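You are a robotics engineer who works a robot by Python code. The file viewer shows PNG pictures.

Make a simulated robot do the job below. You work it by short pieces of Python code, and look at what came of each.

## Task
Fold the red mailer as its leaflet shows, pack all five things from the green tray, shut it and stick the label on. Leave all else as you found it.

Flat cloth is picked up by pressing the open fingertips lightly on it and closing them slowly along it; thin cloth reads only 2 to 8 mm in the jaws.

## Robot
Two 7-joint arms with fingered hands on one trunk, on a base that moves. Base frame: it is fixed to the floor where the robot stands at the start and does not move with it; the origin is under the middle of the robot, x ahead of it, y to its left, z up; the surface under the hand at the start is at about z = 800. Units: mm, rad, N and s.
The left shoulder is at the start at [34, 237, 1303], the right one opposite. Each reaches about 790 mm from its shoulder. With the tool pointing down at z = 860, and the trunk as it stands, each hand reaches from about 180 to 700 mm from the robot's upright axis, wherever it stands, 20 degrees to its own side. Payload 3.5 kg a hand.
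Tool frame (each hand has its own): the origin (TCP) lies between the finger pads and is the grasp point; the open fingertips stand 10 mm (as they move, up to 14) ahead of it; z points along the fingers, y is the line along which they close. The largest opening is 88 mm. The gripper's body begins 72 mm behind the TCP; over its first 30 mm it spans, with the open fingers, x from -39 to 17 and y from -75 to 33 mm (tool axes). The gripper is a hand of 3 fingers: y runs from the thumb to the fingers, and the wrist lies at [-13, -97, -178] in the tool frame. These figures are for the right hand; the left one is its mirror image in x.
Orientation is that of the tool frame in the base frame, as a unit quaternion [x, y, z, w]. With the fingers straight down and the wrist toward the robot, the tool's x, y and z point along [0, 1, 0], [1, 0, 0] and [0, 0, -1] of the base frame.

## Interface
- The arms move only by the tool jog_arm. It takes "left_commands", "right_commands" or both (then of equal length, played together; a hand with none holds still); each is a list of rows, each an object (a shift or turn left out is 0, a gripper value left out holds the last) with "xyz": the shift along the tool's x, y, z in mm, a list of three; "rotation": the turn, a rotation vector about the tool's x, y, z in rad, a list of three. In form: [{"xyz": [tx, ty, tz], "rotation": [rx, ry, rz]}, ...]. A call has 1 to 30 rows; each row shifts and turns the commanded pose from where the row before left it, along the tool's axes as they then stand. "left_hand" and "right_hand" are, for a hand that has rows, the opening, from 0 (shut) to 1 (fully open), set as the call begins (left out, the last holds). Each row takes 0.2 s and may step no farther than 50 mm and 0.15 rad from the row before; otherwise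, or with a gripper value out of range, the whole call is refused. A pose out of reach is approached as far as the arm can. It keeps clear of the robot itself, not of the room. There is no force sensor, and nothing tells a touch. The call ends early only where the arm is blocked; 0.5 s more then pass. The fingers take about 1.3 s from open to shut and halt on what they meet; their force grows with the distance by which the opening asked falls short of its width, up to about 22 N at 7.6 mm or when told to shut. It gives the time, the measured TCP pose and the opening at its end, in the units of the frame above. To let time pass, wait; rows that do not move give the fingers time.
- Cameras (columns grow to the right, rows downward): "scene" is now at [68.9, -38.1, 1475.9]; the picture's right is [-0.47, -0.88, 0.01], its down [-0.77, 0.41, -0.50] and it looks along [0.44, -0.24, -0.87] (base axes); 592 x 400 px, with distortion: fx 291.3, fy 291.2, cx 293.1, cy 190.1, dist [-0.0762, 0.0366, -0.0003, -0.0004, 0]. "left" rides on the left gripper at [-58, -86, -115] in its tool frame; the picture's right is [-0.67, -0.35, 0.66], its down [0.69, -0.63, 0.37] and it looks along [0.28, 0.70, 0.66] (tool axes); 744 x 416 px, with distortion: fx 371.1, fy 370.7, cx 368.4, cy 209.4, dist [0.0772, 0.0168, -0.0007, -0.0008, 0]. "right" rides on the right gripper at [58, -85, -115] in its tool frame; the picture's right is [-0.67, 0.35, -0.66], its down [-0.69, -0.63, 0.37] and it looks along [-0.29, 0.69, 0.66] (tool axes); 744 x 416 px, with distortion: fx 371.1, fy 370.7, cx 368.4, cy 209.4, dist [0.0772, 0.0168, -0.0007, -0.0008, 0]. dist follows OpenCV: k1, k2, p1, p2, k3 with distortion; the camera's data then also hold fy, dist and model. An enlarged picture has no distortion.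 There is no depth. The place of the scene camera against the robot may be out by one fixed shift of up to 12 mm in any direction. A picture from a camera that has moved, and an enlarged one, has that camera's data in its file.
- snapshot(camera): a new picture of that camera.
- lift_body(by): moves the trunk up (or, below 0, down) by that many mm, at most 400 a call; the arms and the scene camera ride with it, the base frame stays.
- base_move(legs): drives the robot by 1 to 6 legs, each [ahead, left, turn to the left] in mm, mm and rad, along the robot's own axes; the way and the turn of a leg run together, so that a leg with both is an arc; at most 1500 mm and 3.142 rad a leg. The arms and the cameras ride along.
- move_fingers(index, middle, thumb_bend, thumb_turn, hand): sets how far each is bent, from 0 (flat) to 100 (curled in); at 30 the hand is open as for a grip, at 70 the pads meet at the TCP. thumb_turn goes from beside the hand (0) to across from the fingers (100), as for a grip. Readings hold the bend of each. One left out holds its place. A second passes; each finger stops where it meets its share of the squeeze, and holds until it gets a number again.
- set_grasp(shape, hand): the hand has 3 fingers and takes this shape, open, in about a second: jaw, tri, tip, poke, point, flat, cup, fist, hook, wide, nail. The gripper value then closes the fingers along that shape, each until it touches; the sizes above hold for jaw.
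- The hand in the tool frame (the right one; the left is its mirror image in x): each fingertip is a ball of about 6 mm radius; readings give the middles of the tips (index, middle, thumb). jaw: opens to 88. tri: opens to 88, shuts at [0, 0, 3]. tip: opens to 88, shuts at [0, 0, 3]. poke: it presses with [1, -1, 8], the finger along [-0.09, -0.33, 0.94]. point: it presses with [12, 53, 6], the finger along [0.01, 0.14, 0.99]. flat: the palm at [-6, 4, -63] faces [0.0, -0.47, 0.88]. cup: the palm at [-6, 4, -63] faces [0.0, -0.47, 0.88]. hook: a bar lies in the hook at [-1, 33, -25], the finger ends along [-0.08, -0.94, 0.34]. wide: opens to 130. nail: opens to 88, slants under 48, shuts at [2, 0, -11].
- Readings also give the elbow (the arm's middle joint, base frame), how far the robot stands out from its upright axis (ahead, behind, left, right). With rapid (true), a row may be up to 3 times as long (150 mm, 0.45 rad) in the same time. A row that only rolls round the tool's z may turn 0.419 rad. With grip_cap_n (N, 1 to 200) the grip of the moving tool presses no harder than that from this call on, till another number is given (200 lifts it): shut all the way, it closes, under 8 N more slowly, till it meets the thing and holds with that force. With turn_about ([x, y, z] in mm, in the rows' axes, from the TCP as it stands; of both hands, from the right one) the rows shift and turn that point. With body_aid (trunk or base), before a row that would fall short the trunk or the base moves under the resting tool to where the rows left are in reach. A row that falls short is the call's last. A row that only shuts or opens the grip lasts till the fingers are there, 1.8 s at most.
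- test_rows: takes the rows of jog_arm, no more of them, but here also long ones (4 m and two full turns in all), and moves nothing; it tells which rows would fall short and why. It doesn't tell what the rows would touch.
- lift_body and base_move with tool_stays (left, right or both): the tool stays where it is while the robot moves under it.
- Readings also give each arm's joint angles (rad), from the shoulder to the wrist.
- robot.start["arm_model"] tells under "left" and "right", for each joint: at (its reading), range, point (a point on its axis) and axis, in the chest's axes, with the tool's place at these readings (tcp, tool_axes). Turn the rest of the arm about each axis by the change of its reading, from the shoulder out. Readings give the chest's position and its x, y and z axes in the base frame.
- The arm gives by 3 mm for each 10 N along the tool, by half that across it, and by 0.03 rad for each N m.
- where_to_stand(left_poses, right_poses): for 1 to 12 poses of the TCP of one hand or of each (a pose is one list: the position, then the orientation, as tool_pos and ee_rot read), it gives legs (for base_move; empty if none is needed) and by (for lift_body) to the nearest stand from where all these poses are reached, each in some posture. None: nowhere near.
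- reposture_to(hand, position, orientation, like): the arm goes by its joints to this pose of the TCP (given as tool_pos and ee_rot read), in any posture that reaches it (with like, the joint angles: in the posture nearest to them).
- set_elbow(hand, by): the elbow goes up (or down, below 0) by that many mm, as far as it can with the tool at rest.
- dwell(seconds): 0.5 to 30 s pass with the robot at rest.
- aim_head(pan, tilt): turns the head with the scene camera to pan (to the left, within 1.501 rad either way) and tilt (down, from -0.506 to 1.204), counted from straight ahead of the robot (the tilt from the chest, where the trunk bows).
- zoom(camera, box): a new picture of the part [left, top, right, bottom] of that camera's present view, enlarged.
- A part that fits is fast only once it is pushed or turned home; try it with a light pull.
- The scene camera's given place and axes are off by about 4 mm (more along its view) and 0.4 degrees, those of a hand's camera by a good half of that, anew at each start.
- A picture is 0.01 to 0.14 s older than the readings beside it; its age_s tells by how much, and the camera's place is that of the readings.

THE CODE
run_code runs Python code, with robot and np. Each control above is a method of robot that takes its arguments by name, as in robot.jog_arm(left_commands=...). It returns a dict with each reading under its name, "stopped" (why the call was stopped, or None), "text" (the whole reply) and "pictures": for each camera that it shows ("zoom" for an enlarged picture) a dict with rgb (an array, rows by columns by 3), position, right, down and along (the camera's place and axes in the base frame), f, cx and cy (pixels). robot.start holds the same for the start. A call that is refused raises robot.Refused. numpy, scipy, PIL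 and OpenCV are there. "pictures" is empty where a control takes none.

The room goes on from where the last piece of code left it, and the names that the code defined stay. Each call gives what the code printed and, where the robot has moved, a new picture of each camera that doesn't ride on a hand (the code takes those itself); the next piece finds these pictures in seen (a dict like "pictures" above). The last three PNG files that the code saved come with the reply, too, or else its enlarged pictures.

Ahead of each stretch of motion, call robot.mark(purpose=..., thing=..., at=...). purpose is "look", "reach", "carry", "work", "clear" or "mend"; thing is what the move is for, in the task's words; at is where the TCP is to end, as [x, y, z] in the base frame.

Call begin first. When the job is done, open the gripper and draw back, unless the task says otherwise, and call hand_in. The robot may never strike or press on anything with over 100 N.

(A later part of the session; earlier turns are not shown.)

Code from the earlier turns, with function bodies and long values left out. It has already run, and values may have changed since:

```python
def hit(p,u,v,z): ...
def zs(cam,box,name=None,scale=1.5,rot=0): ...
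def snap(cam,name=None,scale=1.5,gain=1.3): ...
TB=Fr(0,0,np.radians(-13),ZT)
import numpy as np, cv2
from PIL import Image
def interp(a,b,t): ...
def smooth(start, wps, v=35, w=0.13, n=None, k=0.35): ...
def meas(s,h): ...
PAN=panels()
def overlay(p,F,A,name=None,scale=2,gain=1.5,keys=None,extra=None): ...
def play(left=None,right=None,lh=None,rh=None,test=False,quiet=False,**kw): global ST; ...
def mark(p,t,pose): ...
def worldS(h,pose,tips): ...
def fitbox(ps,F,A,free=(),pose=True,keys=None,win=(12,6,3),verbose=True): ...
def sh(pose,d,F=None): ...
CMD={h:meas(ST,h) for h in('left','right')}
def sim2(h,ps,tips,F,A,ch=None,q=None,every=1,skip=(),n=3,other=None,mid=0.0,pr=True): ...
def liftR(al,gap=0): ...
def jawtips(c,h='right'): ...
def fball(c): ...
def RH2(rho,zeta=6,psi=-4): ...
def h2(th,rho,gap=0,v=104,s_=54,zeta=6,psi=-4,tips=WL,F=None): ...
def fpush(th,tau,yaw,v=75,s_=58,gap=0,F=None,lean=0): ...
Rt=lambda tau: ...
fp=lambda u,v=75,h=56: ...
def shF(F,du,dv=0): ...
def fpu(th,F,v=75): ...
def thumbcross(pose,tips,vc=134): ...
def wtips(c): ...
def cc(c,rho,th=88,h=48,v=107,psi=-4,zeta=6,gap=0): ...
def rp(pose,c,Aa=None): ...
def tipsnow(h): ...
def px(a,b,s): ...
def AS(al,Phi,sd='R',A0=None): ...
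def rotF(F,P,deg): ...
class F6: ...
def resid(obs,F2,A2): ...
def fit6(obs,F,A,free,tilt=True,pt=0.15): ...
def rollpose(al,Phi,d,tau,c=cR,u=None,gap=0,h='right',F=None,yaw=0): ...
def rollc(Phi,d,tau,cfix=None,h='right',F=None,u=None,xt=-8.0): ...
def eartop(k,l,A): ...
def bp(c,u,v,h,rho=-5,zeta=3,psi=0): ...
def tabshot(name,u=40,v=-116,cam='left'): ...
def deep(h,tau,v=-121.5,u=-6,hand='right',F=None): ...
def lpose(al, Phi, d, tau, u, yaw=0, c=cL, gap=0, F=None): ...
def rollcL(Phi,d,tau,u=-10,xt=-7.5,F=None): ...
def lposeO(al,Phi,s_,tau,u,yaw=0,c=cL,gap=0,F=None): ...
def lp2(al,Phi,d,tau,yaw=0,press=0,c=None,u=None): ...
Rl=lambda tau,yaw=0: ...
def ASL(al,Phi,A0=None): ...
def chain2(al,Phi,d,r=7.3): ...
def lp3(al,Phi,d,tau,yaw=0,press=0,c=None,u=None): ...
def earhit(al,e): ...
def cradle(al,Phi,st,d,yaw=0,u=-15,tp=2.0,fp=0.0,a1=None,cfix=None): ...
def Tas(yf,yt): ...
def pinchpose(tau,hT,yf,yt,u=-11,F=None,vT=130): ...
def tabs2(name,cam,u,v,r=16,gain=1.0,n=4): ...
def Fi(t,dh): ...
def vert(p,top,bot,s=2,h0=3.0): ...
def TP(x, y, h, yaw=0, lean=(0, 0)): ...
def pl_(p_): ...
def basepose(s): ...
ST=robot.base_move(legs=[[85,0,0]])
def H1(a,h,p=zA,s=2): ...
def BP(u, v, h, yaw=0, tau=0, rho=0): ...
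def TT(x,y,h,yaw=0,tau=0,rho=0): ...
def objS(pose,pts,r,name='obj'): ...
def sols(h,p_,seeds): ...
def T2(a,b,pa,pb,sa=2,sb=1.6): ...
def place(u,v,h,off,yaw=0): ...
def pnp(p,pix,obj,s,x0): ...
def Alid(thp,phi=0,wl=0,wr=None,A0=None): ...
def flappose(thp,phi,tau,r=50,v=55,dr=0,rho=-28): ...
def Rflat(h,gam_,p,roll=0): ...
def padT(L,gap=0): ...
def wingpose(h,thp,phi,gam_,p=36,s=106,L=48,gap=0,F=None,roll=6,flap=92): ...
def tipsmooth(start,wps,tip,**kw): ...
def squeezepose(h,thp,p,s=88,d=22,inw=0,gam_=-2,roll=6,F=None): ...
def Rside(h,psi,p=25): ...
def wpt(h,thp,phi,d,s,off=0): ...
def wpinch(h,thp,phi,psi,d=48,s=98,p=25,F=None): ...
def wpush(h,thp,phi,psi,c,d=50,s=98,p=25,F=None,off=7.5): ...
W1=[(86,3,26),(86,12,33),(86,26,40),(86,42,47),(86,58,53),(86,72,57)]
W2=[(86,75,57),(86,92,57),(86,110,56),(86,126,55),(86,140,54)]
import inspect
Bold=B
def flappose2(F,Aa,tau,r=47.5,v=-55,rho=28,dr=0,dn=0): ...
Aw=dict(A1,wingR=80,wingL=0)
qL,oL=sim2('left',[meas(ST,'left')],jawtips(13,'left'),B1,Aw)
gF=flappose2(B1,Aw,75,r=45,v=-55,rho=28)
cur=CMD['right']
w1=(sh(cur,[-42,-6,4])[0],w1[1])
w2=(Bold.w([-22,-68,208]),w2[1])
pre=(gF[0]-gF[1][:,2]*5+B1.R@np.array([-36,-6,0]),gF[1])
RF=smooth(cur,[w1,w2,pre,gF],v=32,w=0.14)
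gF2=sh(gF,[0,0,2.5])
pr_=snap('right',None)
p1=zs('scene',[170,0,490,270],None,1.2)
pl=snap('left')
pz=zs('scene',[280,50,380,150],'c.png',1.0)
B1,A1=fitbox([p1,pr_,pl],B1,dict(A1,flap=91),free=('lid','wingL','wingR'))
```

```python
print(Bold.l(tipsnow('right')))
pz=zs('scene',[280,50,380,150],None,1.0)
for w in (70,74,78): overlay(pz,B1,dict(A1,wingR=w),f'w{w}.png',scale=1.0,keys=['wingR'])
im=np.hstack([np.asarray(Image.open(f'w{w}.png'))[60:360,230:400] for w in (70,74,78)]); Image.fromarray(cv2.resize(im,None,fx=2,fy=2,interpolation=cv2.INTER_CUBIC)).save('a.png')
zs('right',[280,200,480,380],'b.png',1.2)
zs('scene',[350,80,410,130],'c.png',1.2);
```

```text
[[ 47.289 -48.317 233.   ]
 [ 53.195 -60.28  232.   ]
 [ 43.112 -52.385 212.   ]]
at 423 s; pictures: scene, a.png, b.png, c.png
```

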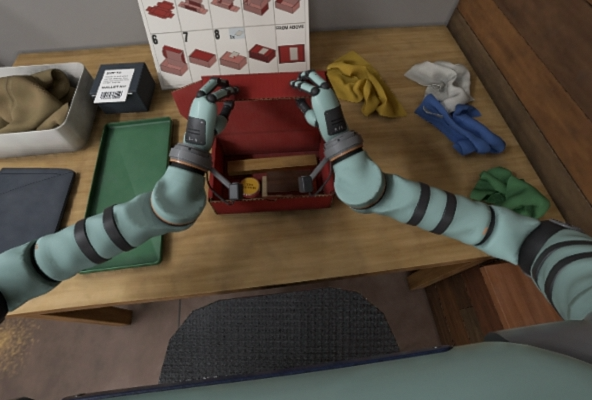

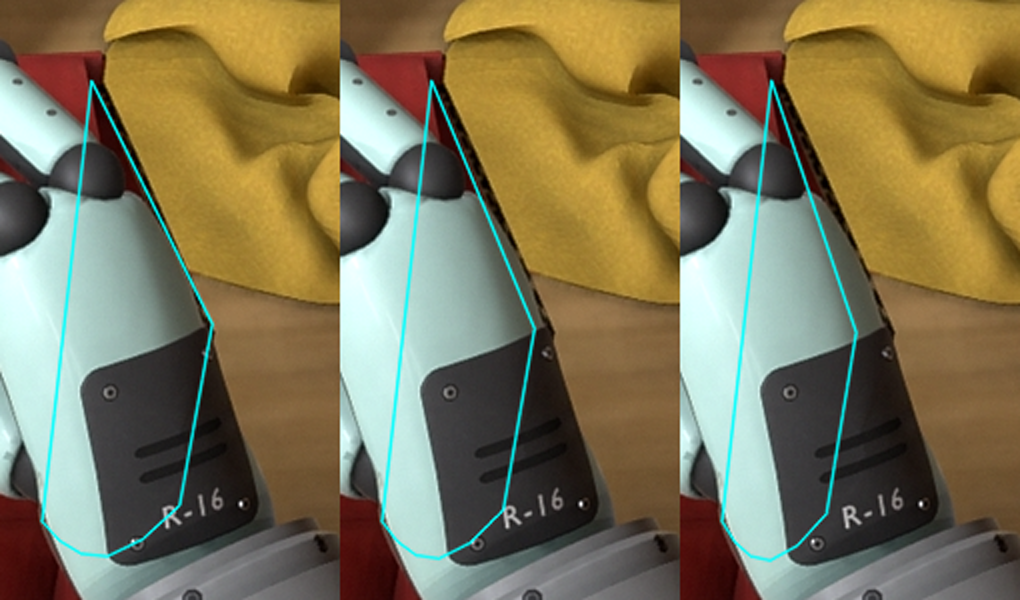

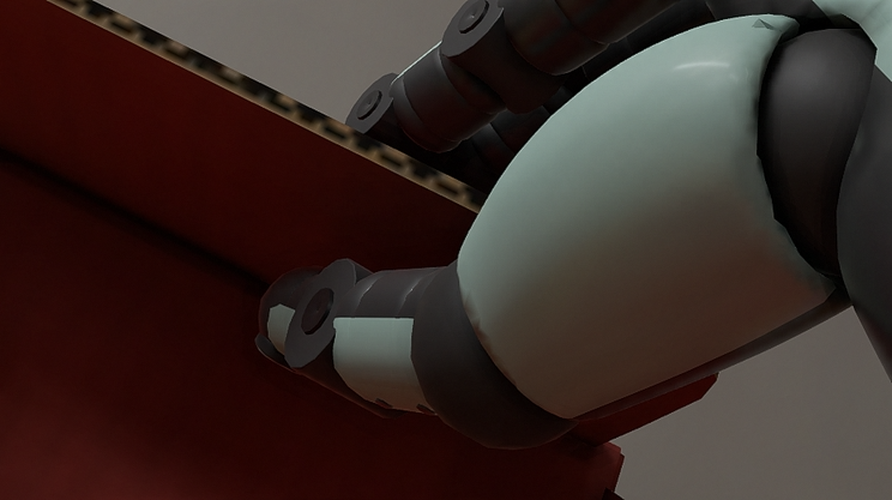

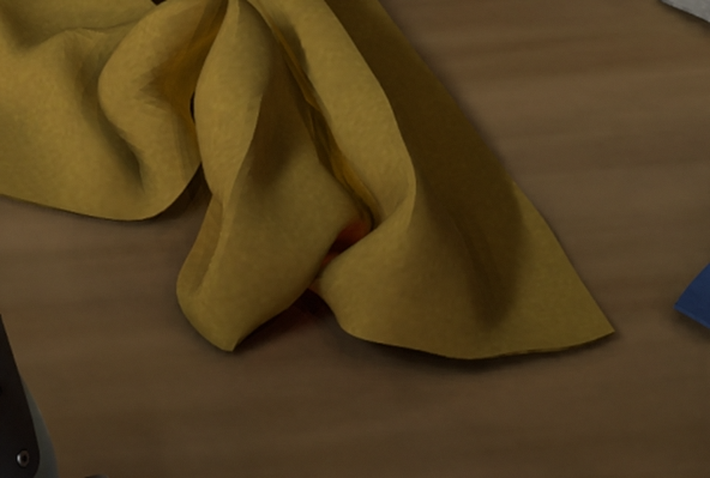

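```python
Bw=B1; thp=86.4+A1['lid']; print(thp)
Aw=Alid(thp,91,0,72)
gL=wpinch('left',thp,0,20,F=Bw)
curL=meas(ST,'left'); print(Bold.l(curL[0]),Bold.l(CMD['left'][0]))
preL=(gL[0]-gL[1][:,2]*36+Bw.R@np.array([0,0,0]),gL[1])
w1=(curL[0]+Bw.R@np.array([-40,16,-2]),interp(curL,gL,0.08)[1])
w2=(Bw.w([5,150,205]),interp(curL,gL,0.5)[1])
w3=(Bw.w([55,203,192]),interp(curL,gL,0.88)[1])
LW=smooth(curL,[w1,w2,w3,preL,gL],v=34,w=0.14)
oR=[worldS('right',meas(ST,'right'),jawtips(13))]
print(len(LW)); 
for p in LW: print(Bw.l(p[0]).round(0),end=' ')
print()
q,o=sim2('left',LW,jawtips(50,'left'),Bw,Aw,other=oR[0])
W1L=[(10,26),(22,33),(36,41),(50,49),(62,55),(72,58)]
try: print(W1,W2)
except Exception as e: print(e)
```

```text
83.91818060373211
[ 40.7    57.088 228.3  ] [ 42.657  56.502 224.162]
12
[ 25.  62. 227.] [  6.  80. 224.] [  4.  99. 219.] [  4. 118. 213.] [  6. 137. 208.] [ 12. 154. 204.] [ 24. 170. 200.] [ 37. 184. 197.] [ 51. 196. 193.] [ 69. 198. 190.] [ 86. 176. 179.] [ 91. 163. 173.] 
0 [ 0.52  0.71 -1.01  2.07 -0.98 -0.99  2.27] e0/0 elb [251. 408. 190.] wr [367. 145. 185.] [('flap:middleT', 10), ('flap:indexT', 11), ('flap:middle2', 15)] ('cam', 'cam', 76)
1 [ 0.45  0.77 -0.98  2.17 -0.89 -0.99  2.28] e0/0 elb [231. 426. 193.] wr [346. 163. 193.] [('flap:middleT', 4), ('flap:indexT', 10), ('flap:middle2', 12)] ('cam', 'cam', 102)
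2 [ 0.41  0.84 -0.92  2.22 -0.78 -0.95  2.33] e0/0 elb [219. 443. 202.] wr [344. 184. 201.] [('flap:middleT', 4), ('flap:indexT', 7), ('flap:middle2', 13)] ('cam', 'cam', 125)
3 [ 0.38  0.9  -0.87  2.25 -0.66 -0.91  2.38] e0/0 elb [210. 459. 214.] wr [346. 205. 209.] [('flap:indexT', 12), ('flap:middleT', 19), ('flap:index2', 20)] ('cam', 'cam', 148)
4 [ 0.37  0.98 -0.82  2.26 -0.55 -0.85  2.44] e0/0 elb [204. 474. 229.] wr [350. 227. 217.] [('flap:indexT', 28), ('flap:index2', 34), ('flap:middleT', 37)] ('cam', 'cam', 173)
5 [ 0.37  1.04 -0.78  2.25 -0.43 -0.78  2.5 ] e0/0 elb [202. 486. 247.] wr [360. 248. 225.] [('flap:indexT', 42), ('flap:index2', 48), ('wingL:middleT', 50)] ('indexT', 'indexT', 192)
6 [ 0.4   1.1  -0.76  2.21 -0.3  -0.69  2.54] e0/0 elb [206. 496. 265.] wr [377. 267. 232.] [('wingL:middleT', 38), ('wingL:middle2', 41), ('wingL:indexT', 43)] ('thumbT', 'indexT', 204)
7 [ 0.45  1.16 -0.77  2.15 -0.18 -0.58  2.58] e0/0 elb [213. 502. 284.] wr [397. 286. 240.] [('wingL:middleT', 27), ('wingL:indexT', 29), ('wingL:middle2', 33)] ('thumbT', 'indexT', 215)
8 [ 0.53  1.21 -0.81  2.07 -0.05 -0.47  2.6 ] e0/0 elb [224. 506. 303.] wr [419. 304. 245.] [('wingL:indexT', 20), ('wingL:middleT', 24), ('wingL:index2', 27)] ('thumbT', 'indexT', 225)
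9 [ 0.65  1.23 -0.91  1.98  0.09 -0.37  2.6 ] e0/0 elb [244. 503. 320.] wr [446. 311. 250.] [('wingL:indexT', 14), ('wingL:middleT', 19), ('wingL:index2', 22)] ('thumbT', 'indexT', 225)
10 [ 0.75  1.16 -1.    1.9   0.17 -0.37  2.59] e0/0 elb [269. 488. 314.] wr [466. 291. 243.] [('wingL:indexT', 11), ('wingL:index2', 11), ('wingL:middleT', 12)] ('thumbT', 'indexT', 206)
11 [ 0.76  1.11 -1.01  1.88  0.17 -0.39  2.59] e0/0 elb [276. 479. 305.] wr [470. 278. 236.] [('wingL:thumbT', 15), ('wingL:index2', 15), ('wingL:middle2', 15)] ('thumbT', 'indexT', 196)
[(86, 3, 26), (86, 12, 33), (86, 26, 40), (86, 42, 47), (86, 58, 53), (86, 72, 57)] [(86, 75, 57), (86, 92, 57), (86, 110, 56), (86, 126, 55), (86, 140, 54)]
at 423 s; pictures: none, as the robot has not moved
```

```python
CMD['left']=curL
w1=(curL[0]+Bw.R@np.array([-44,16,2]),interp(curL,gL,0.08)[1])
w2=(Bw.w([2,150,213]),interp(curL,gL,0.5)[1])
LW=smooth(curL,[w1,w2,w3,preL,gL],v=34,w=0.14)
LW=[curL]+LW
q,o=sim2('left',LW[:6],jawtips(50,'left'),Bw,Aw,other=oR[0])
play(left=LW,test=True)
mark('reach','left lid wing of the red mailer',gL)
play(left=LW[:-2],right=[CMD['right']],lh=(50-13)/131,rh=0)
pr_=snap('right',None); p1=zs('scene',[170,0,490,270],None,1.2); pl=snap('left')
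B1,A1=fitbox([p1,pr_,pl],B1,dict(A1,flap=91,wingR=72),free=('lid','wingL'))
overlay(p1,B1,A1,'a.png',scale=1.3); overlay(pr_,B1,A1,'b.png',scale=1.3); overlay(pl,B1,A1,'c.png',scale=1.3)
```

```text
0 [ 0.57  0.68 -1.02  1.99 -1.03 -0.98  2.28] e0/0 elb [265. 397. 192.] wr [386. 137. 181.] [('flap:middleT', 14), ('flap:indexT', 14), ('flap:thumb2', 16)] ('cam', 'cam', 66)
1 [ 0.52  0.71 -1.01  2.08 -0.98 -0.99  2.26] e0/0 elb [252. 408. 190.] wr [367. 144. 186.] [('flap:middleT', 12), ('flap:indexT', 13), ('flap:middle2', 16)] ('cam', 'cam', 76)
2 [ 0.45  0.77 -0.98  2.19 -0.88 -1.    2.26] e0/0 elb [231. 426. 193.] wr [343. 162. 196.] [('flap:middleT', 9), ('flap:indexT', 15), ('flap:middle2', 17)] ('cam', 'cam', 102)
3 [ 0.41  0.84 -0.92  2.24 -0.76 -0.96  2.3 ] e0/0 elb [219. 443. 202.] wr [340. 183. 206.] [('flap:middleT', 9), ('flap:indexT', 13), ('flap:middle2', 18)] ('cam', 'cam', 126)
4 [ 0.38  0.91 -0.86  2.27 -0.64 -0.92  2.35] e0/0 elb [210. 459. 215.] wr [342. 204. 215.] [('flap:indexT', 16), ('flap:middleT', 19), ('flap:index2', 24)] ('cam', 'cam', 150)
5 [ 0.37  0.98 -0.81  2.28 -0.52 -0.87  2.41] e0/0 elb [203. 475. 231.] wr [347. 226. 224.] [('flap:indexT', 28), ('flap:index2', 35), ('flap:middleT', 36)] ('indexT', 'indexT', 174)
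every row is in reach
left fingertips at the last pose, as now bent (base frame): [[636.0, -1.0, 971.0], [637.0, 5.0, 957.0], [625.0, 3.0, 967.0]]
left B [ 73.  196.8 186.4] err [ 0.9 -2.1 -3.4] rot [-0.2  0.5 -0.3] w 35.8 bend [53.0, 54.0, 53.0, 100.0]
    tips [[96.0, 198.6, 191.9], [96.2, 205.4, 178.7], [49.9, 187.3, 184.0]] tool [[-6.1, 22.8, 2.9], [8.7, 24.3, 3.0], [0.0, -25.0, 2.3]] 
    q [0.637, 1.222, -0.895, 1.974, 0.12, -0.356, 2.56] elb [241. 496. 318.]
right B [ 43.1 -53.9 228.7] err [-1.7  0.3 -0.9] rot [-0.3 -0.1  0.2] w 3.2 bend [71.0, 70.0, 67.0, 100.0]
    tips [[44.2, -47.3, 231.6], [50.7, -60.2, 232.1], [42.2, -53.0, 222.5]] tool [[5.9, 3.1, 3.2], [-8.4, 5.3, 3.2], [0.5, -6.2, 1.1]] 
    q [0.48, 0.7, -0.935, 2.005, -1.134, -0.951, 2.307] elb [ 244. -404.  186.]
fit n 320 med 0.6 TB [513.8  -9.7] ang -2.86 {'lid': np.float64(-2.0), 'wingL': np.float64(-3.8)}
at 427 s; pictures: scene, a.png, b.png, c.png
```

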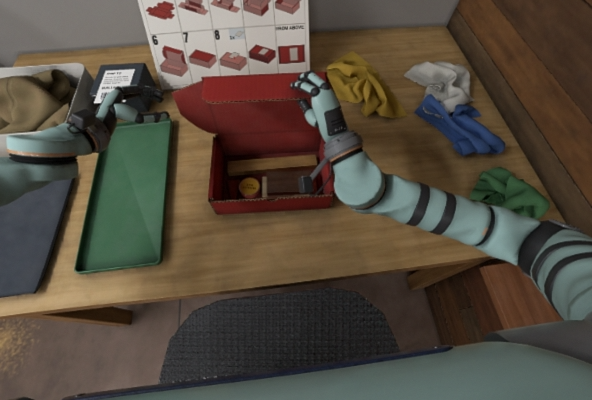

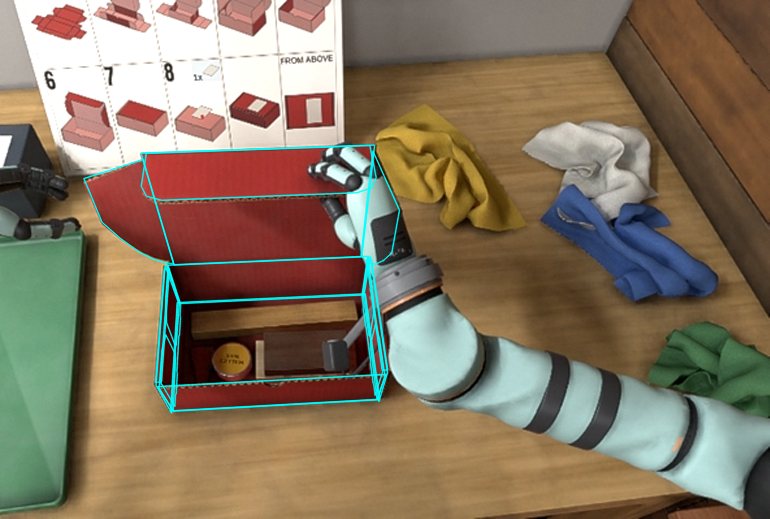

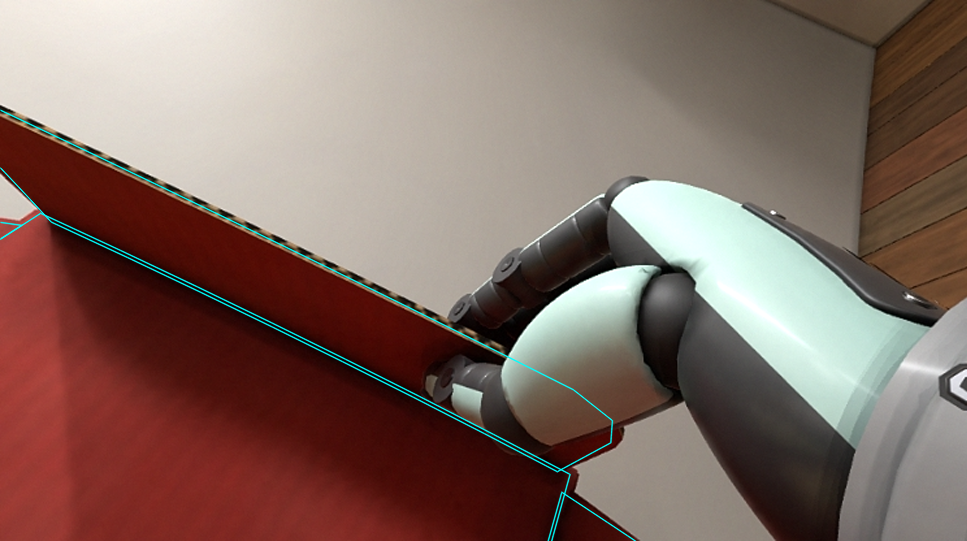

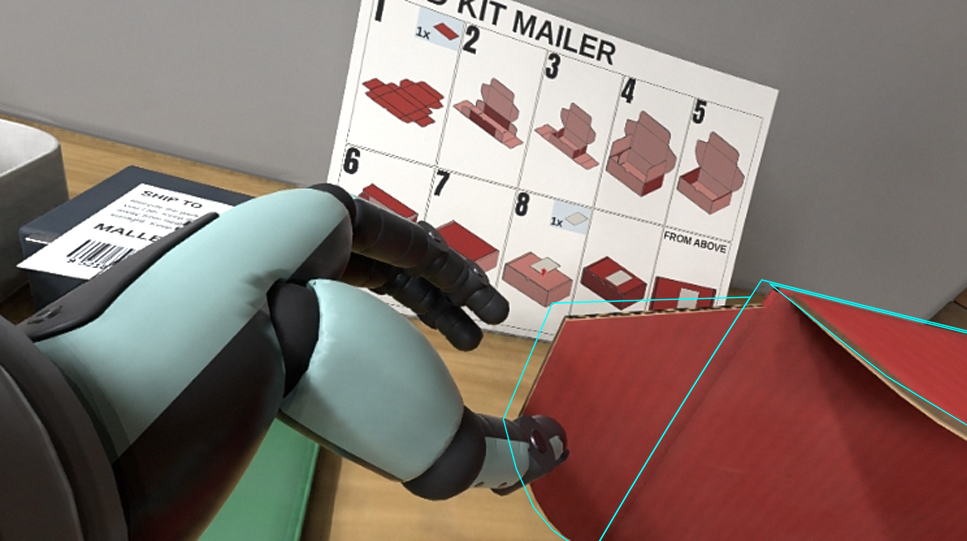

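```python
Bw=B1; thp=86.4+A1['lid']
off=np.array([-2.0,1.0,2.5])
gL=sh(wpinch('left',thp,0,20,F=Bw),off)
play(left=[sh(LW[-2],off),gL],quiet=True)
play(left=[gL],lh=0)
Lw=[sh(wpinch('left',thp,f,ps,F=Bw),off) for _,f,ps in W1]
Lw2=[sh(wpush('left',thp,f,ps,60,F=Bw),off) for _,f,ps in W2]
oR=[worldS('right',meas(ST,'right'),jawtips(13))]
q,o=sim2('left',Lw,jawtips(13,'left'),Bw,[Alid(thp,91,f,72) for _,f,_ in W1],other=oR[0],skip=('indexT','middleT','thumbT'))
q,o=sim2('left',Lw2,jawtips(60,'left'),Bw,[Alid(thp,91,f,72) for _,f,_ in W2],other=oR[0],q=q)
play(left=Lw+Lw2,test=True)
pl=snap('left','b.png',1.3)
```

```text
left B [ 92.1 161.1 172.1] err [ 2.  -3.7 -3.4] rot [-0.   0.7 -0.4] w 1.9 bend [71.0, 71.0, 67.0, 100.0]
    tips [[95.0, 157.6, 174.4], [96.0, 163.7, 162.5], [85.0, 156.8, 172.0]] tool [[-3.9, 1.7, 2.8], [9.2, 4.6, 2.8], [-0.7, -8.0, 1.9]] 
    q [0.761, 1.124, -1.009, 1.894, 0.187, -0.387, 2.576] elb [276. 480. 308.]
right B [ 43.1 -54.  228.7] err [-1.7  0.2 -0.9] rot [-0.2  0.   0.2] w 3.0 bend [71.0, 70.0, 67.0, 100.0]
    tips [[44.3, -47.4, 231.7], [50.7, -60.3, 232.1], [42.2, -53.1, 222.5]] tool [[5.9, 3.1, 3.2], [-8.4, 5.3, 3.2], [0.5, -6.2, 1.1]] 
    q [0.482, 0.702, -0.934, 2.011, -1.129, -0.949, 2.302] elb [ 245. -403.  184.]
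0 [ 0.68  1.09 -0.92  1.97  0.18 -0.59  2.65] e0/0 elb [267. 478. 289.] wr [452. 265. 239.] [('wingL:middle2', -4), ('wingL:index2', -4), ('wingL:thumb2', 6)] ('thumbT', 'indexT', 205)
1 [ 0.61  1.03 -0.86  2.05  0.17 -0.82  2.74] e0/0 elb [259. 472. 268.] wr [432. 244. 240.] [('wingL:middle2', -3), ('wingL:index2', -3), ('wingL:thumb2', 6)] ('thumbT', 'indexT', 202)
2 [ 0.56  0.95 -0.83  2.13  0.17 -1.07  2.82] e0/0 elb [253. 460. 245.] wr [410. 219. 241.] [('wingL:index2', -2), ('wingL:middle2', -1), ('wingL:thumb2', 5)] ('thumbT', 'indexT', 197)
3 [ 0.52  0.84 -0.81  2.18  0.16 -1.33  2.89] e0/0 elb [250. 439. 217.] wr [390. 190. 242.] [('wingL:index2', 0), ('wingL:middle2', 1), ('wingL:thumb2', 3)] ('cam', 'cam', 189)
4 [ 0.49  0.72 -0.8   2.2   0.15 -1.54  2.93] e0/0 elb [248. 412. 191.] wr [377. 160. 243.] [('wingL:thumb2', 1), ('wingL:index2', 1), ('wingL:middle2', 4)] ('wrist', 'cam', 162)
5 [ 0.48  0.62 -0.81  2.2   0.12 -1.68  2.96] e0/0 elb [247. 387. 172.] wr [369. 137. 243.] [('wingL:thumb2', -1), ('wingL:index2', 3), ('wingL:middle2', 6)] ('wrist', 'cam', 141)
0 [ 0.46  0.56 -0.84  2.23  0.09 -1.76  2.96] e0/0 elb [242. 371. 160.] wr [350. 118. 244.] [('wingL:indexT', -3), ('wingL:middleT', 0), ('wingL:index2', 2)] ('wrist', 'cam', 128)
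1 [ 0.46  0.51 -0.86  2.22  0.07 -1.79  2.97] e0/0 elb [244. 357. 154.] wr [346. 104. 244.] [('wingL:indexT', -3), ('wingL:middleT', 1), ('wingL:index2', 3)] ('wrist', 'cam', 117)
2 [ 0.48  0.47 -0.88  2.2   0.06 -1.8   2.96] e0/0 elb [249. 346. 152.] wr [346.  92. 244.] [('wingL:indexT', -3), ('wingL:middleT', 1), ('wingL:index2', 5)] ('wrist', 'cam', 107)
3 [ 0.5   0.45 -0.9   2.17  0.06 -1.79  2.96] e0/0 elb [255. 338. 152.] wr [350.  82. 244.] [('wingL:indexT', -3), ('wingL:middleT', 2), ('wingL:index2', 6)] ('wrist', 'cam', 97)
4 [ 0.53  0.43 -0.9   2.14  0.07 -1.77  2.95] e0/0 elb [263. 332. 154.] wr [356.  75. 243.] [('wingL:indexT', -2), ('wingL:middleT', 2), ('wingL:index2', 6)] ('thumbT', 'thumb2', 88)
every row is in reach
left fingertips at the last pose, as now bent (base frame): [[548.0, -82.0, 977.0], [546.0, -76.0, 965.0], [538.0, -86.0, 974.0]]
at 430 s; pictures: scene, b.png
```

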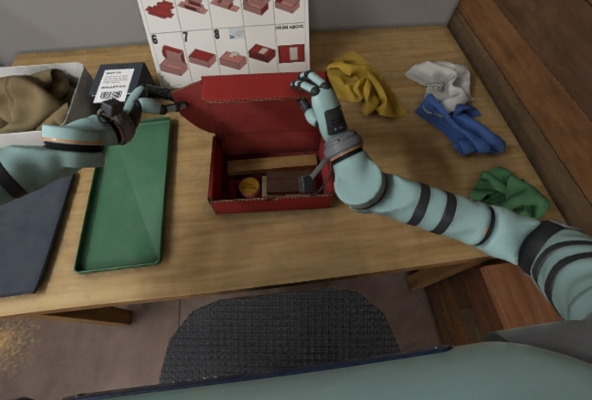

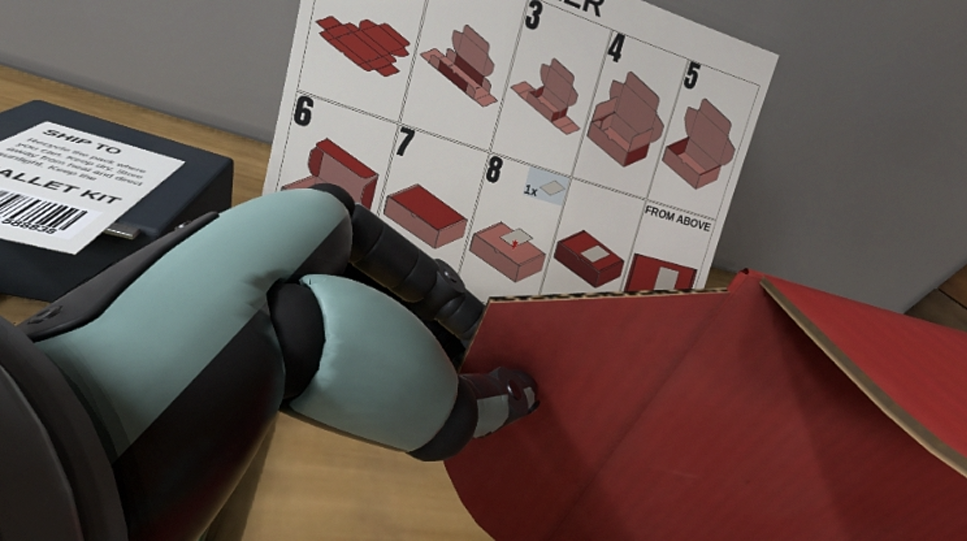

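```python
plab=zs('left',[0,50,230,260],None); plab0=pl
mark('work','left lid wing of the red mailer (fold)',Lw[-1])
play(left=Lw)
pr_=snap('right',None); p1=zs('scene',[170,0,490,270],None,1.2); pl=snap('left')
B1,A1=fitbox([p1,pr_,pl],B1,dict(A1,flap=91,wingR=72,wingL=68),free=('lid','wingL'))
overlay(p1,B1,A1,'a.png',scale=1.3); overlay(pr_,B1,A1,'b.png',scale=1.3); overlay(pl,B1,A1,'c.png',scale=1.3)
```

```text
left B [ 43.3 131.1 175.2] err [ 1.6 -1.5 -4.7] rot [0.3 0.8 0.1] w 0.0 bend [71.0, 72.0, 67.0, 100.0]
    tips [[47.7, 130.0, 177.5], [41.5, 132.4, 165.2], [40.3, 123.4, 175.0]] tool [[-3.9, 1.7, 2.8], [10.0, 0.1, 2.3], [-0.7, -8.0, 1.9]] 
    q [0.307, 0.415, -0.606, 2.192, 0.01, -1.538, 2.634] elb [200. 341. 132.]
right B [ 43.  -54.4 228.4] err [-1.8 -0.1 -1.2] rot [-0.3 -0.1 -0. ] w 2.6 bend [71.0, 70.0, 67.0, 100.0]
    tips [[44.2, -47.7, 231.4], [50.6, -60.7, 231.8], [42.8, -52.7, 222.4]] tool [[5.9, 3.1, 3.2], [-8.4, 5.3, 3.2], [0.9, -5.9, 1.9]] 
    q [0.482, 0.703, -0.932, 2.012, -1.126, -0.951, 2.299] elb [ 242. -407.  189.]
fit n 357 med 0.68 TB [512.7 -11.4] ang -2.17 {'lid': np.float64(-2.3), 'wingL': np.float64(73.7)}
at 432 s; pictures: scene, a.png, b.png, c.png
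```

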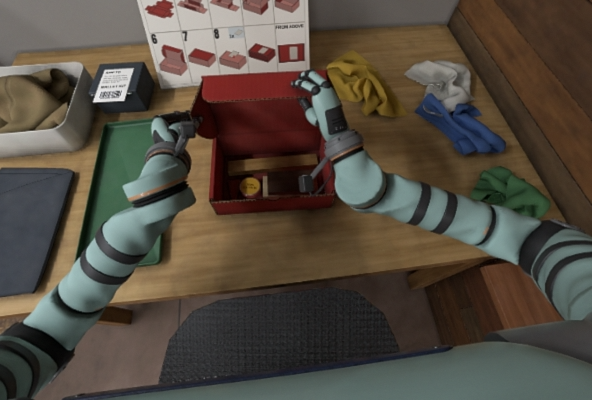

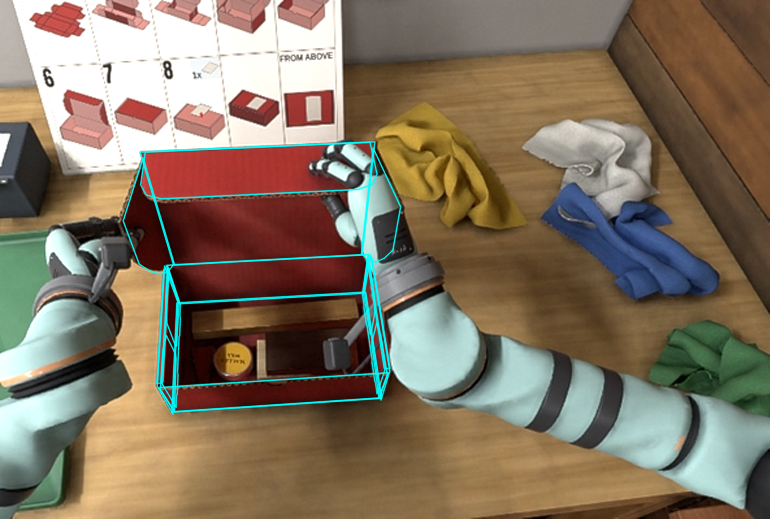

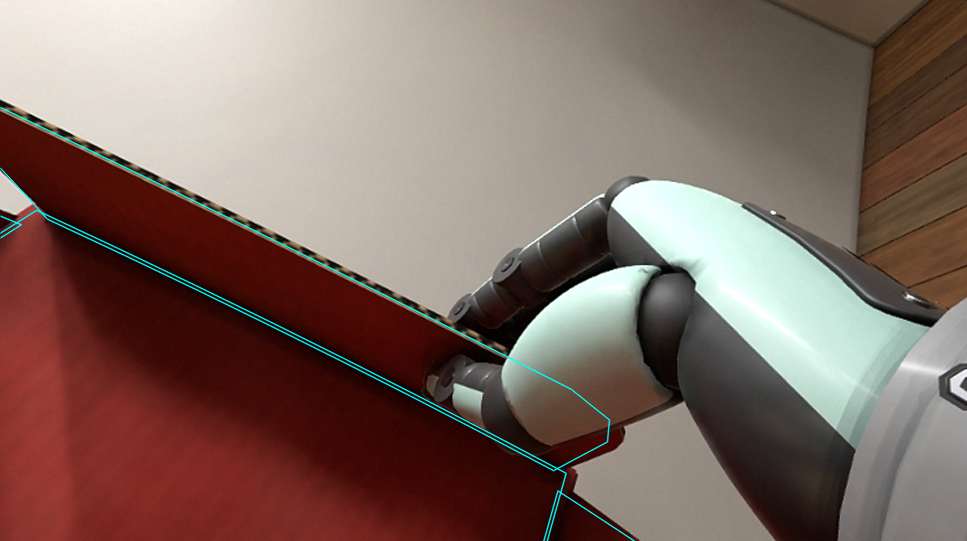

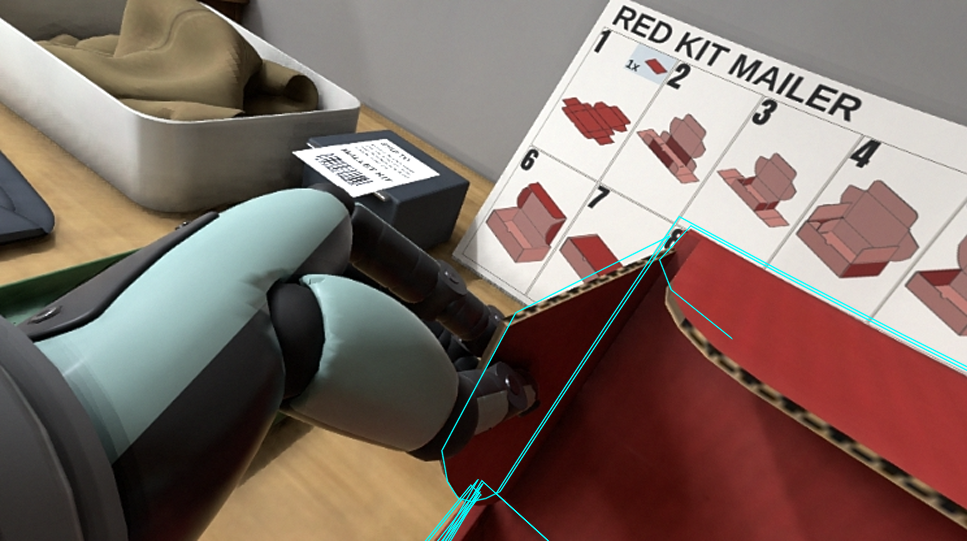

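```python
Bw=B1; thp=86.4+A1['lid']
Lw2=[sh(wpush('left',thp,f,ps,60,F=Bw),off) for _,f,ps in W2]
p_a=((CMD['left'][0]+Lw2[0][0])/2,Lw2[0][1])
mark('work','left lid wing of the red mailer (crease)',Lw2[-1])
play(left=[p_a]+Lw2,lh=(60-13)/131)
pr_=snap('right',None); p1=zs('scene',[170,0,490,270],None,1.2); pl=snap('left')
B1,A1=fitbox([p1,pr_,pl],B1,dict(A1,flap=91,wingR=72,wingL=141),free=('lid',))
overlay(p1,B1,A1,'a.png',scale=1.3); overlay(pr_,B1,A1,'b.png',scale=1.3); overlay(pl,B1,A1,'c.png',scale=1.3)
```

```text
left B [ 27.   57.1 175. ] err [ 0.5 -2.9 -4.9] rot [ 0.   0.6 -0.1] w 48.1 bend [42.0, 49.0, 50.0, 100.0]
    tips [[52.4, 85.2, 179.7], [43.9, 80.5, 165.4], [9.2, 32.6, 174.6]] tool [[-5.6, 37.7, 0.3], [9.0, 28.9, 3.1], [0.1, -30.2, 1.1]] 
    q [0.311, 0.194, -0.703, 2.121, -0.136, -1.564, 2.574] elb [200. 274. 114.]
right B [ 43.7 -54.9 228.4] err [-1.  -0.7 -1.2] rot [-0.2 -0.1  0. ] w 2.5 bend [71.0, 70.0, 67.0, 100.0]
    tips [[45.6, -49.6, 231.3], [52.5, -62.2, 232.2], [42.2, -52.9, 222.3]] tool [[4.4, 3.3, 3.3], [-9.7, 6.0, 3.7], [1.7, -6.3, 0.9]] 
    q [0.482, 0.702, -0.934, 2.005, -1.131, -0.949, 2.304] elb [ 245. -406.  186.]
fit n 253 med 0.92 TB [514.  -13.5] ang -2.79 {'lid': np.float64(-1.8)}
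at 434 s; pictures: scene, a.png, b.png, c.png
```

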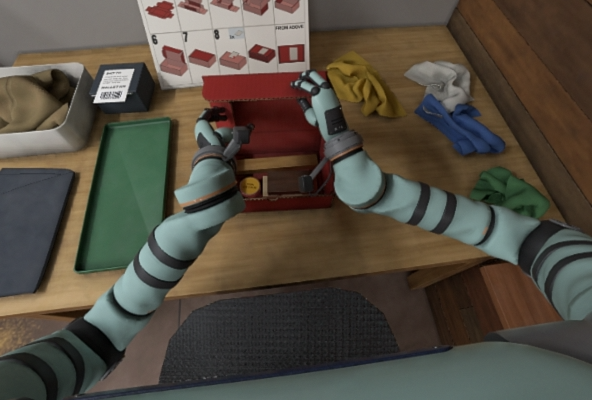

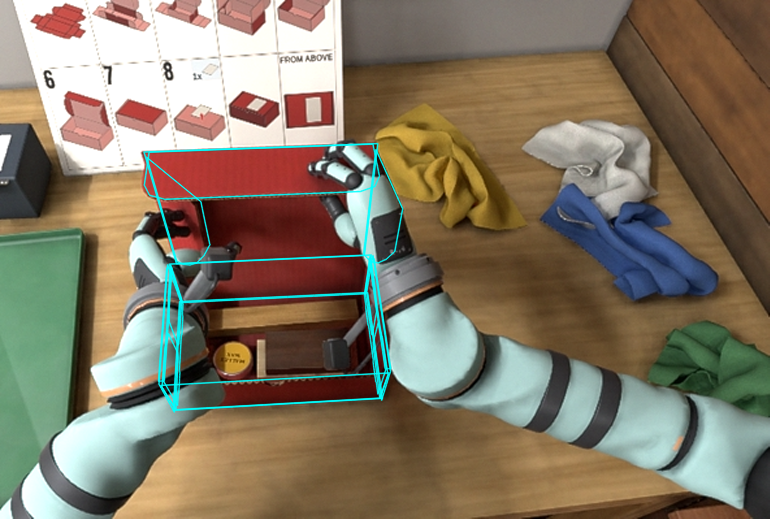

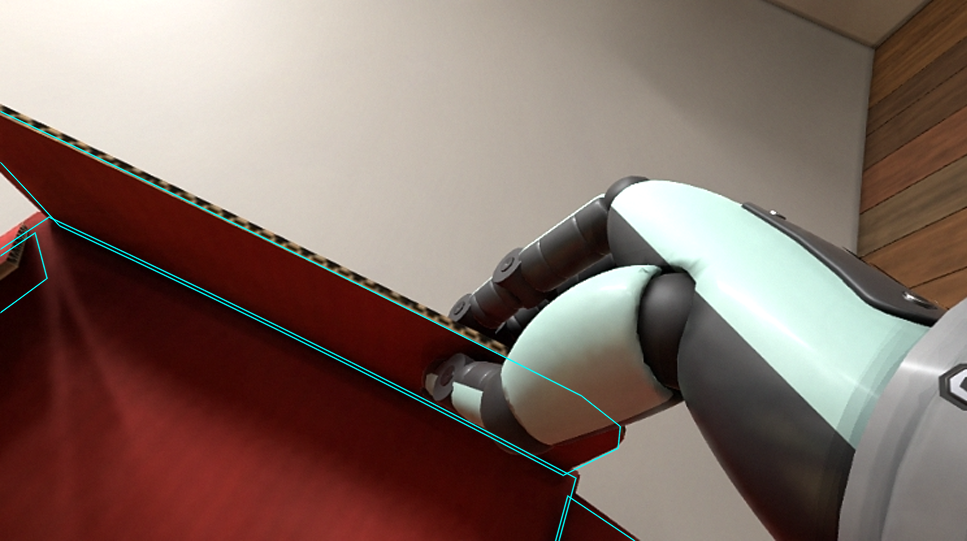

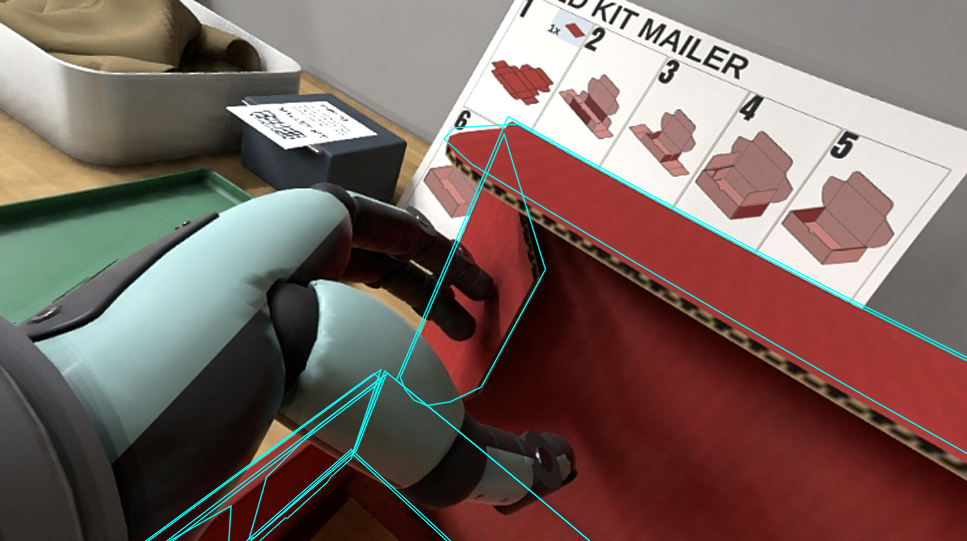

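```python
print([np.round(j['range'],2).tolist() for j in robot.start['arm_model']['left']['joints']] if 'joints' in robot.start['arm_model']['left'] else robot.start['arm_model']['left'].keys())
pz=zs('scene',[205,130,345,225],None,1.0)
B2,A2=fitbox([pz],B1,A1,free=(),keys=['front','outR','topR','outL','topL'])
overlay(pz,B2,A1,'a.png',scale=1.7,gain=2.0,keys=['front','topR','topL','base','floor','back'])
print(list(PAN.keys()))
```

```text
dict_keys(['at', 'range', 'point', 'axis', 'slides', 'tcp', 'tool_axes'])
fit n 64 med 0.29 TB [512.6 -12. ] ang -2.89 {}
['base', 'front', 'back', 'lid', 'flap', 'earBL', 'earFL', 'outL', 'topL', 'inL', 'wingL', 'earBR', 'earFR', 'outR', 'topR', 'inR', 'wingR']
at 434 s; pictures: a.png
```

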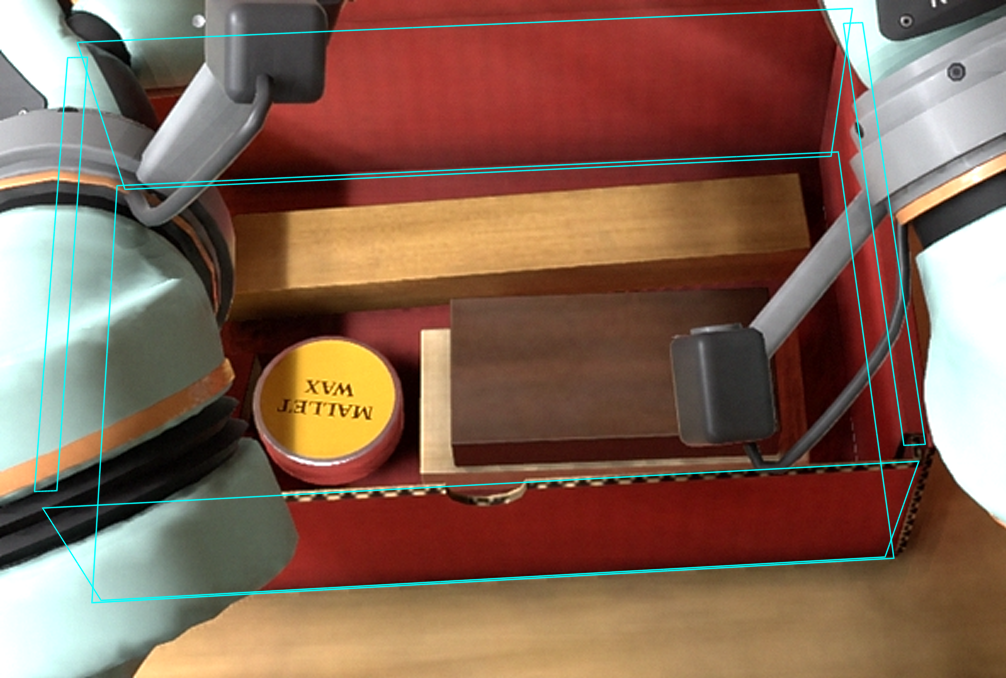

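```python
print(np.round(robot.start['arm_model']['left']['range'],2).tolist())
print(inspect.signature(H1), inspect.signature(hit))
for h_ in (18,22,26):
    print(h_,[B2.l(TB.w(H1(q_,h_,pz,1.7))).round(0).tolist() for q_ in ((800,174),(810,247),(805,462))], [B2.l(TB.w(H1(q_,h_,p1,1.3))).round(0).tolist() for q_ in ((193,310),(192,330))])
Bw=B2
for thp_,phi,psi,p_,s_,d_ in ((85,90,62,25,98,48),(85,90,70,25,98,48),(85,90,70,40,90,48),(85,90,75,45,85,48),(105,90,70,30,90,48),(125,90,70,20,90,48),(125,90,70,30,90,48),(135,90,70,25,90,48)):
    g=wpinch('left',thp_,phi,psi,d=d_,s=s_,p=p_,F=Bw); print((thp_,phi,psi,p_,s_),Bw.l(g[0]).round(0),end=' ')
    sim2('left',[g],jawtips(13,'left'),Bw,Alid(thp_,66,phi,90),skip=('indexT','middleT','thumbT'),n=5)
```

```text
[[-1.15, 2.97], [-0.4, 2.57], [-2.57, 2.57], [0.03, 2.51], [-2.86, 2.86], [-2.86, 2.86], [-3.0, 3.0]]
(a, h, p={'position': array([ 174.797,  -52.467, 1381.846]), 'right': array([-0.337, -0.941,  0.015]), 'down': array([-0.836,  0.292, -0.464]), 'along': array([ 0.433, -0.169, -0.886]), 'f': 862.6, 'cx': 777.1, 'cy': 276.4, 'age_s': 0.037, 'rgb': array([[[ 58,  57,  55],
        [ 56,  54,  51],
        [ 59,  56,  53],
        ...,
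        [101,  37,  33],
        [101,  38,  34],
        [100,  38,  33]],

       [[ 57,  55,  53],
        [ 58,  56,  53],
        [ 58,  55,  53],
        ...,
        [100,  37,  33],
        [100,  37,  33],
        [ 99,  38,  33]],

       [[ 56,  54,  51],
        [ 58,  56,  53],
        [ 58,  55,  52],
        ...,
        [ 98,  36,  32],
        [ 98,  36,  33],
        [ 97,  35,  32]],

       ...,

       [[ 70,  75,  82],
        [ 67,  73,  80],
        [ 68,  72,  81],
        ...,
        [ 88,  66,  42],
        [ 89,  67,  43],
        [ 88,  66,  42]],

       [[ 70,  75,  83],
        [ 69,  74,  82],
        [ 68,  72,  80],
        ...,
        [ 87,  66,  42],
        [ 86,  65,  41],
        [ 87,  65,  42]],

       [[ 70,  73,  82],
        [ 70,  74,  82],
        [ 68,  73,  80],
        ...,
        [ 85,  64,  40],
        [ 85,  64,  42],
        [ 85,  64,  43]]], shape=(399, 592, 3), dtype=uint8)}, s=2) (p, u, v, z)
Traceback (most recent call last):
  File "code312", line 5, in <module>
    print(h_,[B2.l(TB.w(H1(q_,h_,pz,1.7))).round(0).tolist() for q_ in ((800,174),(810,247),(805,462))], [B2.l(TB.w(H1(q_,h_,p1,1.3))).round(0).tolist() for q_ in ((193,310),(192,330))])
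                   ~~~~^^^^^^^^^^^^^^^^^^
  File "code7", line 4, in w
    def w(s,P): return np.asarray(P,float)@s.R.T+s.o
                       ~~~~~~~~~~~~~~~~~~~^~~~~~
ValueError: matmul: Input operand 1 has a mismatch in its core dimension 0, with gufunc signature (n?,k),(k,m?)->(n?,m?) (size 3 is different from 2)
at 434 s; pictures: none, as the robot has not moved
```

```python
def HB(q_,h_,p,s,F): return F.l(TB.w(np.r_[H1(q_,h_,p,s)[:2],h_])).round(0).tolist()
for h_ in (18,22,26):
    print(h_,[HB(q_,h_,pz,1.7,B2) for q_ in ((800,174),(810,247),(805,462))], [HB(q_,h_,p1,1.3,B2) for q_ in ((193,310),(192,330))])
Bw=B2
for thp_,phi,psi,p_,s_,d_ in ((85,90,62,25,98,48),(85,90,70,25,98,48),(85,90,70,40,90,48),(85,90,75,45,85,48),(105,90,70,30,90,48),(125,90,70,20,90,48),(125,90,70,30,90,48),(135,90,70,25,90,48)):
    g=wpinch('left',thp_,phi,psi,d=d_,s=s_,p=p_,F=Bw); print((thp_,phi,psi,p_,s_),Bw.l(g[0]).round(0),end=' ')
    sim2('left',[g],jawtips(13,'left'),Bw,Alid(thp_,66,phi,90),skip=('indexT','middleT','thumbT'),n=5)
```

```text
18 [[57.0, -107.0, 18.0], [28.0, -107.0, 18.0], [-50.0, -97.0, 18.0]] [[52.0, 100.0, 18.0], [23.0, 100.0, 18.0]]
22 [[54.0, -106.0, 22.0], [26.0, -106.0, 22.0], [-52.0, -96.0, 22.0]] [[50.0, 99.0, 22.0], [20.0, 99.0, 22.0]]
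26 [[52.0, -105.0, 26.0], [23.0, -106.0, 26.0], [-54.0, -96.0, 26.0]] [[47.0, 98.0, 26.0], [18.0, 98.0, 26.0]]
(85, 90, 62, 25, 98) [ 39. 113. 177.] 0 [ 0.28  0.23 -0.61  2.14 -0.15 -1.58  2.61] e0/0 elb [190. 291. 113.] wr [365. 102. 241.] [('wingL:thumb2', -4), ('wingL:index2', 3), ('wingL:middle2', 6), ('wingL:thumb1', 19), ('wingL:index1', 28)] 
(85, 90, 70, 25, 98) [ 39. 113. 177.] 0 [ 0.28  0.12 -0.62  2.08 -0.28 -1.68  2.67] e0/0 elb [187. 256. 109.] wr [366.  74. 241.] [('wingL:thumb2', -2), ('wingL:index2', 3), ('wingL:middle2', 6), ('wingL:thumb1', 19), ('wingL:index1', 26)] 
(85, 90, 70, 40, 90) [ 39. 113. 170.] 0 [ 0.34 -0.   -0.53  2.06 -0.07 -1.95  2.5 ] e0/0 elb [205. 220. 115.] wr [386.  66. 275.] [('wingL:thumb2', -2), ('wingL:index2', 2), ('wingL:middle2', 6), ('wingL:thumb1', 13), ('wingL:index1', 23)] 
(85, 90, 75, 45, 85) [ 39. 113. 165.] 0 [ 0.37 -0.11 -0.49  1.99 -0.11 -2.07  2.51] e0/0 elb [209. 190. 120.] wr [399.  48. 282.] [('wingL:thumb2', -1), ('wingL:index2', 2), ('wingL:middle2', 6), ('wingL:thumb1', 11), ('wingL:palm', 21)] 
(105, 90, 70, 30, 90) [  9. 113. 150.] 0 [ 0.19  0.12 -0.67  2.12 -0.28 -1.74  2.66] e0/0 elb [160. 258. 103.] wr [342.  74. 228.] [('wingL:thumb2', -2), ('wingL:index2', 3), ('wingL:middle2', 6), ('wingL:thumb1', 8), ('wingL:palm', 22)] 
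(125, 90, 70, 20, 90) [-12. 113. 121.] 0 [ 0.08  0.22 -0.77  2.07 -0.55 -1.52  2.9 ] e0/0 elb [125. 287. 102.] wr [310.  79. 170.] [('wingL:thumb2', -3), ('wingL:index2', 3), ('wingL:thumb1', 5), ('wingL:middle2', 6), ('wingL:palm', 21)] 
(125, 90, 70, 30, 90) [-12. 113. 122.] 0 [ 0.11  0.16 -0.73  2.11 -0.35 -1.68  2.72] e0/0 elb [135. 270. 100.] wr [321.  75. 200.] [('wingL:thumb2', -2), ('wingL:index2', 3), ('wingL:thumb1', 5), ('wingL:middle2', 6), ('flap:thumb1', 11)] 
(135, 90, 70, 25, 90) [-19. 113. 105.] 0 [ 0.07  0.2  -0.77  2.07 -0.49 -1.56  2.85] e0/0 elb [121. 284. 101.] wr [308.  77. 169.] [('wingL:thumb2', -2), ('wingL:index2', 3), ('wingL:thumb1', 5), ('flap:thumb1', 5), ('wingL:middle2', 6)]
at 434 s; pictures: none, as the robot has not moved
```

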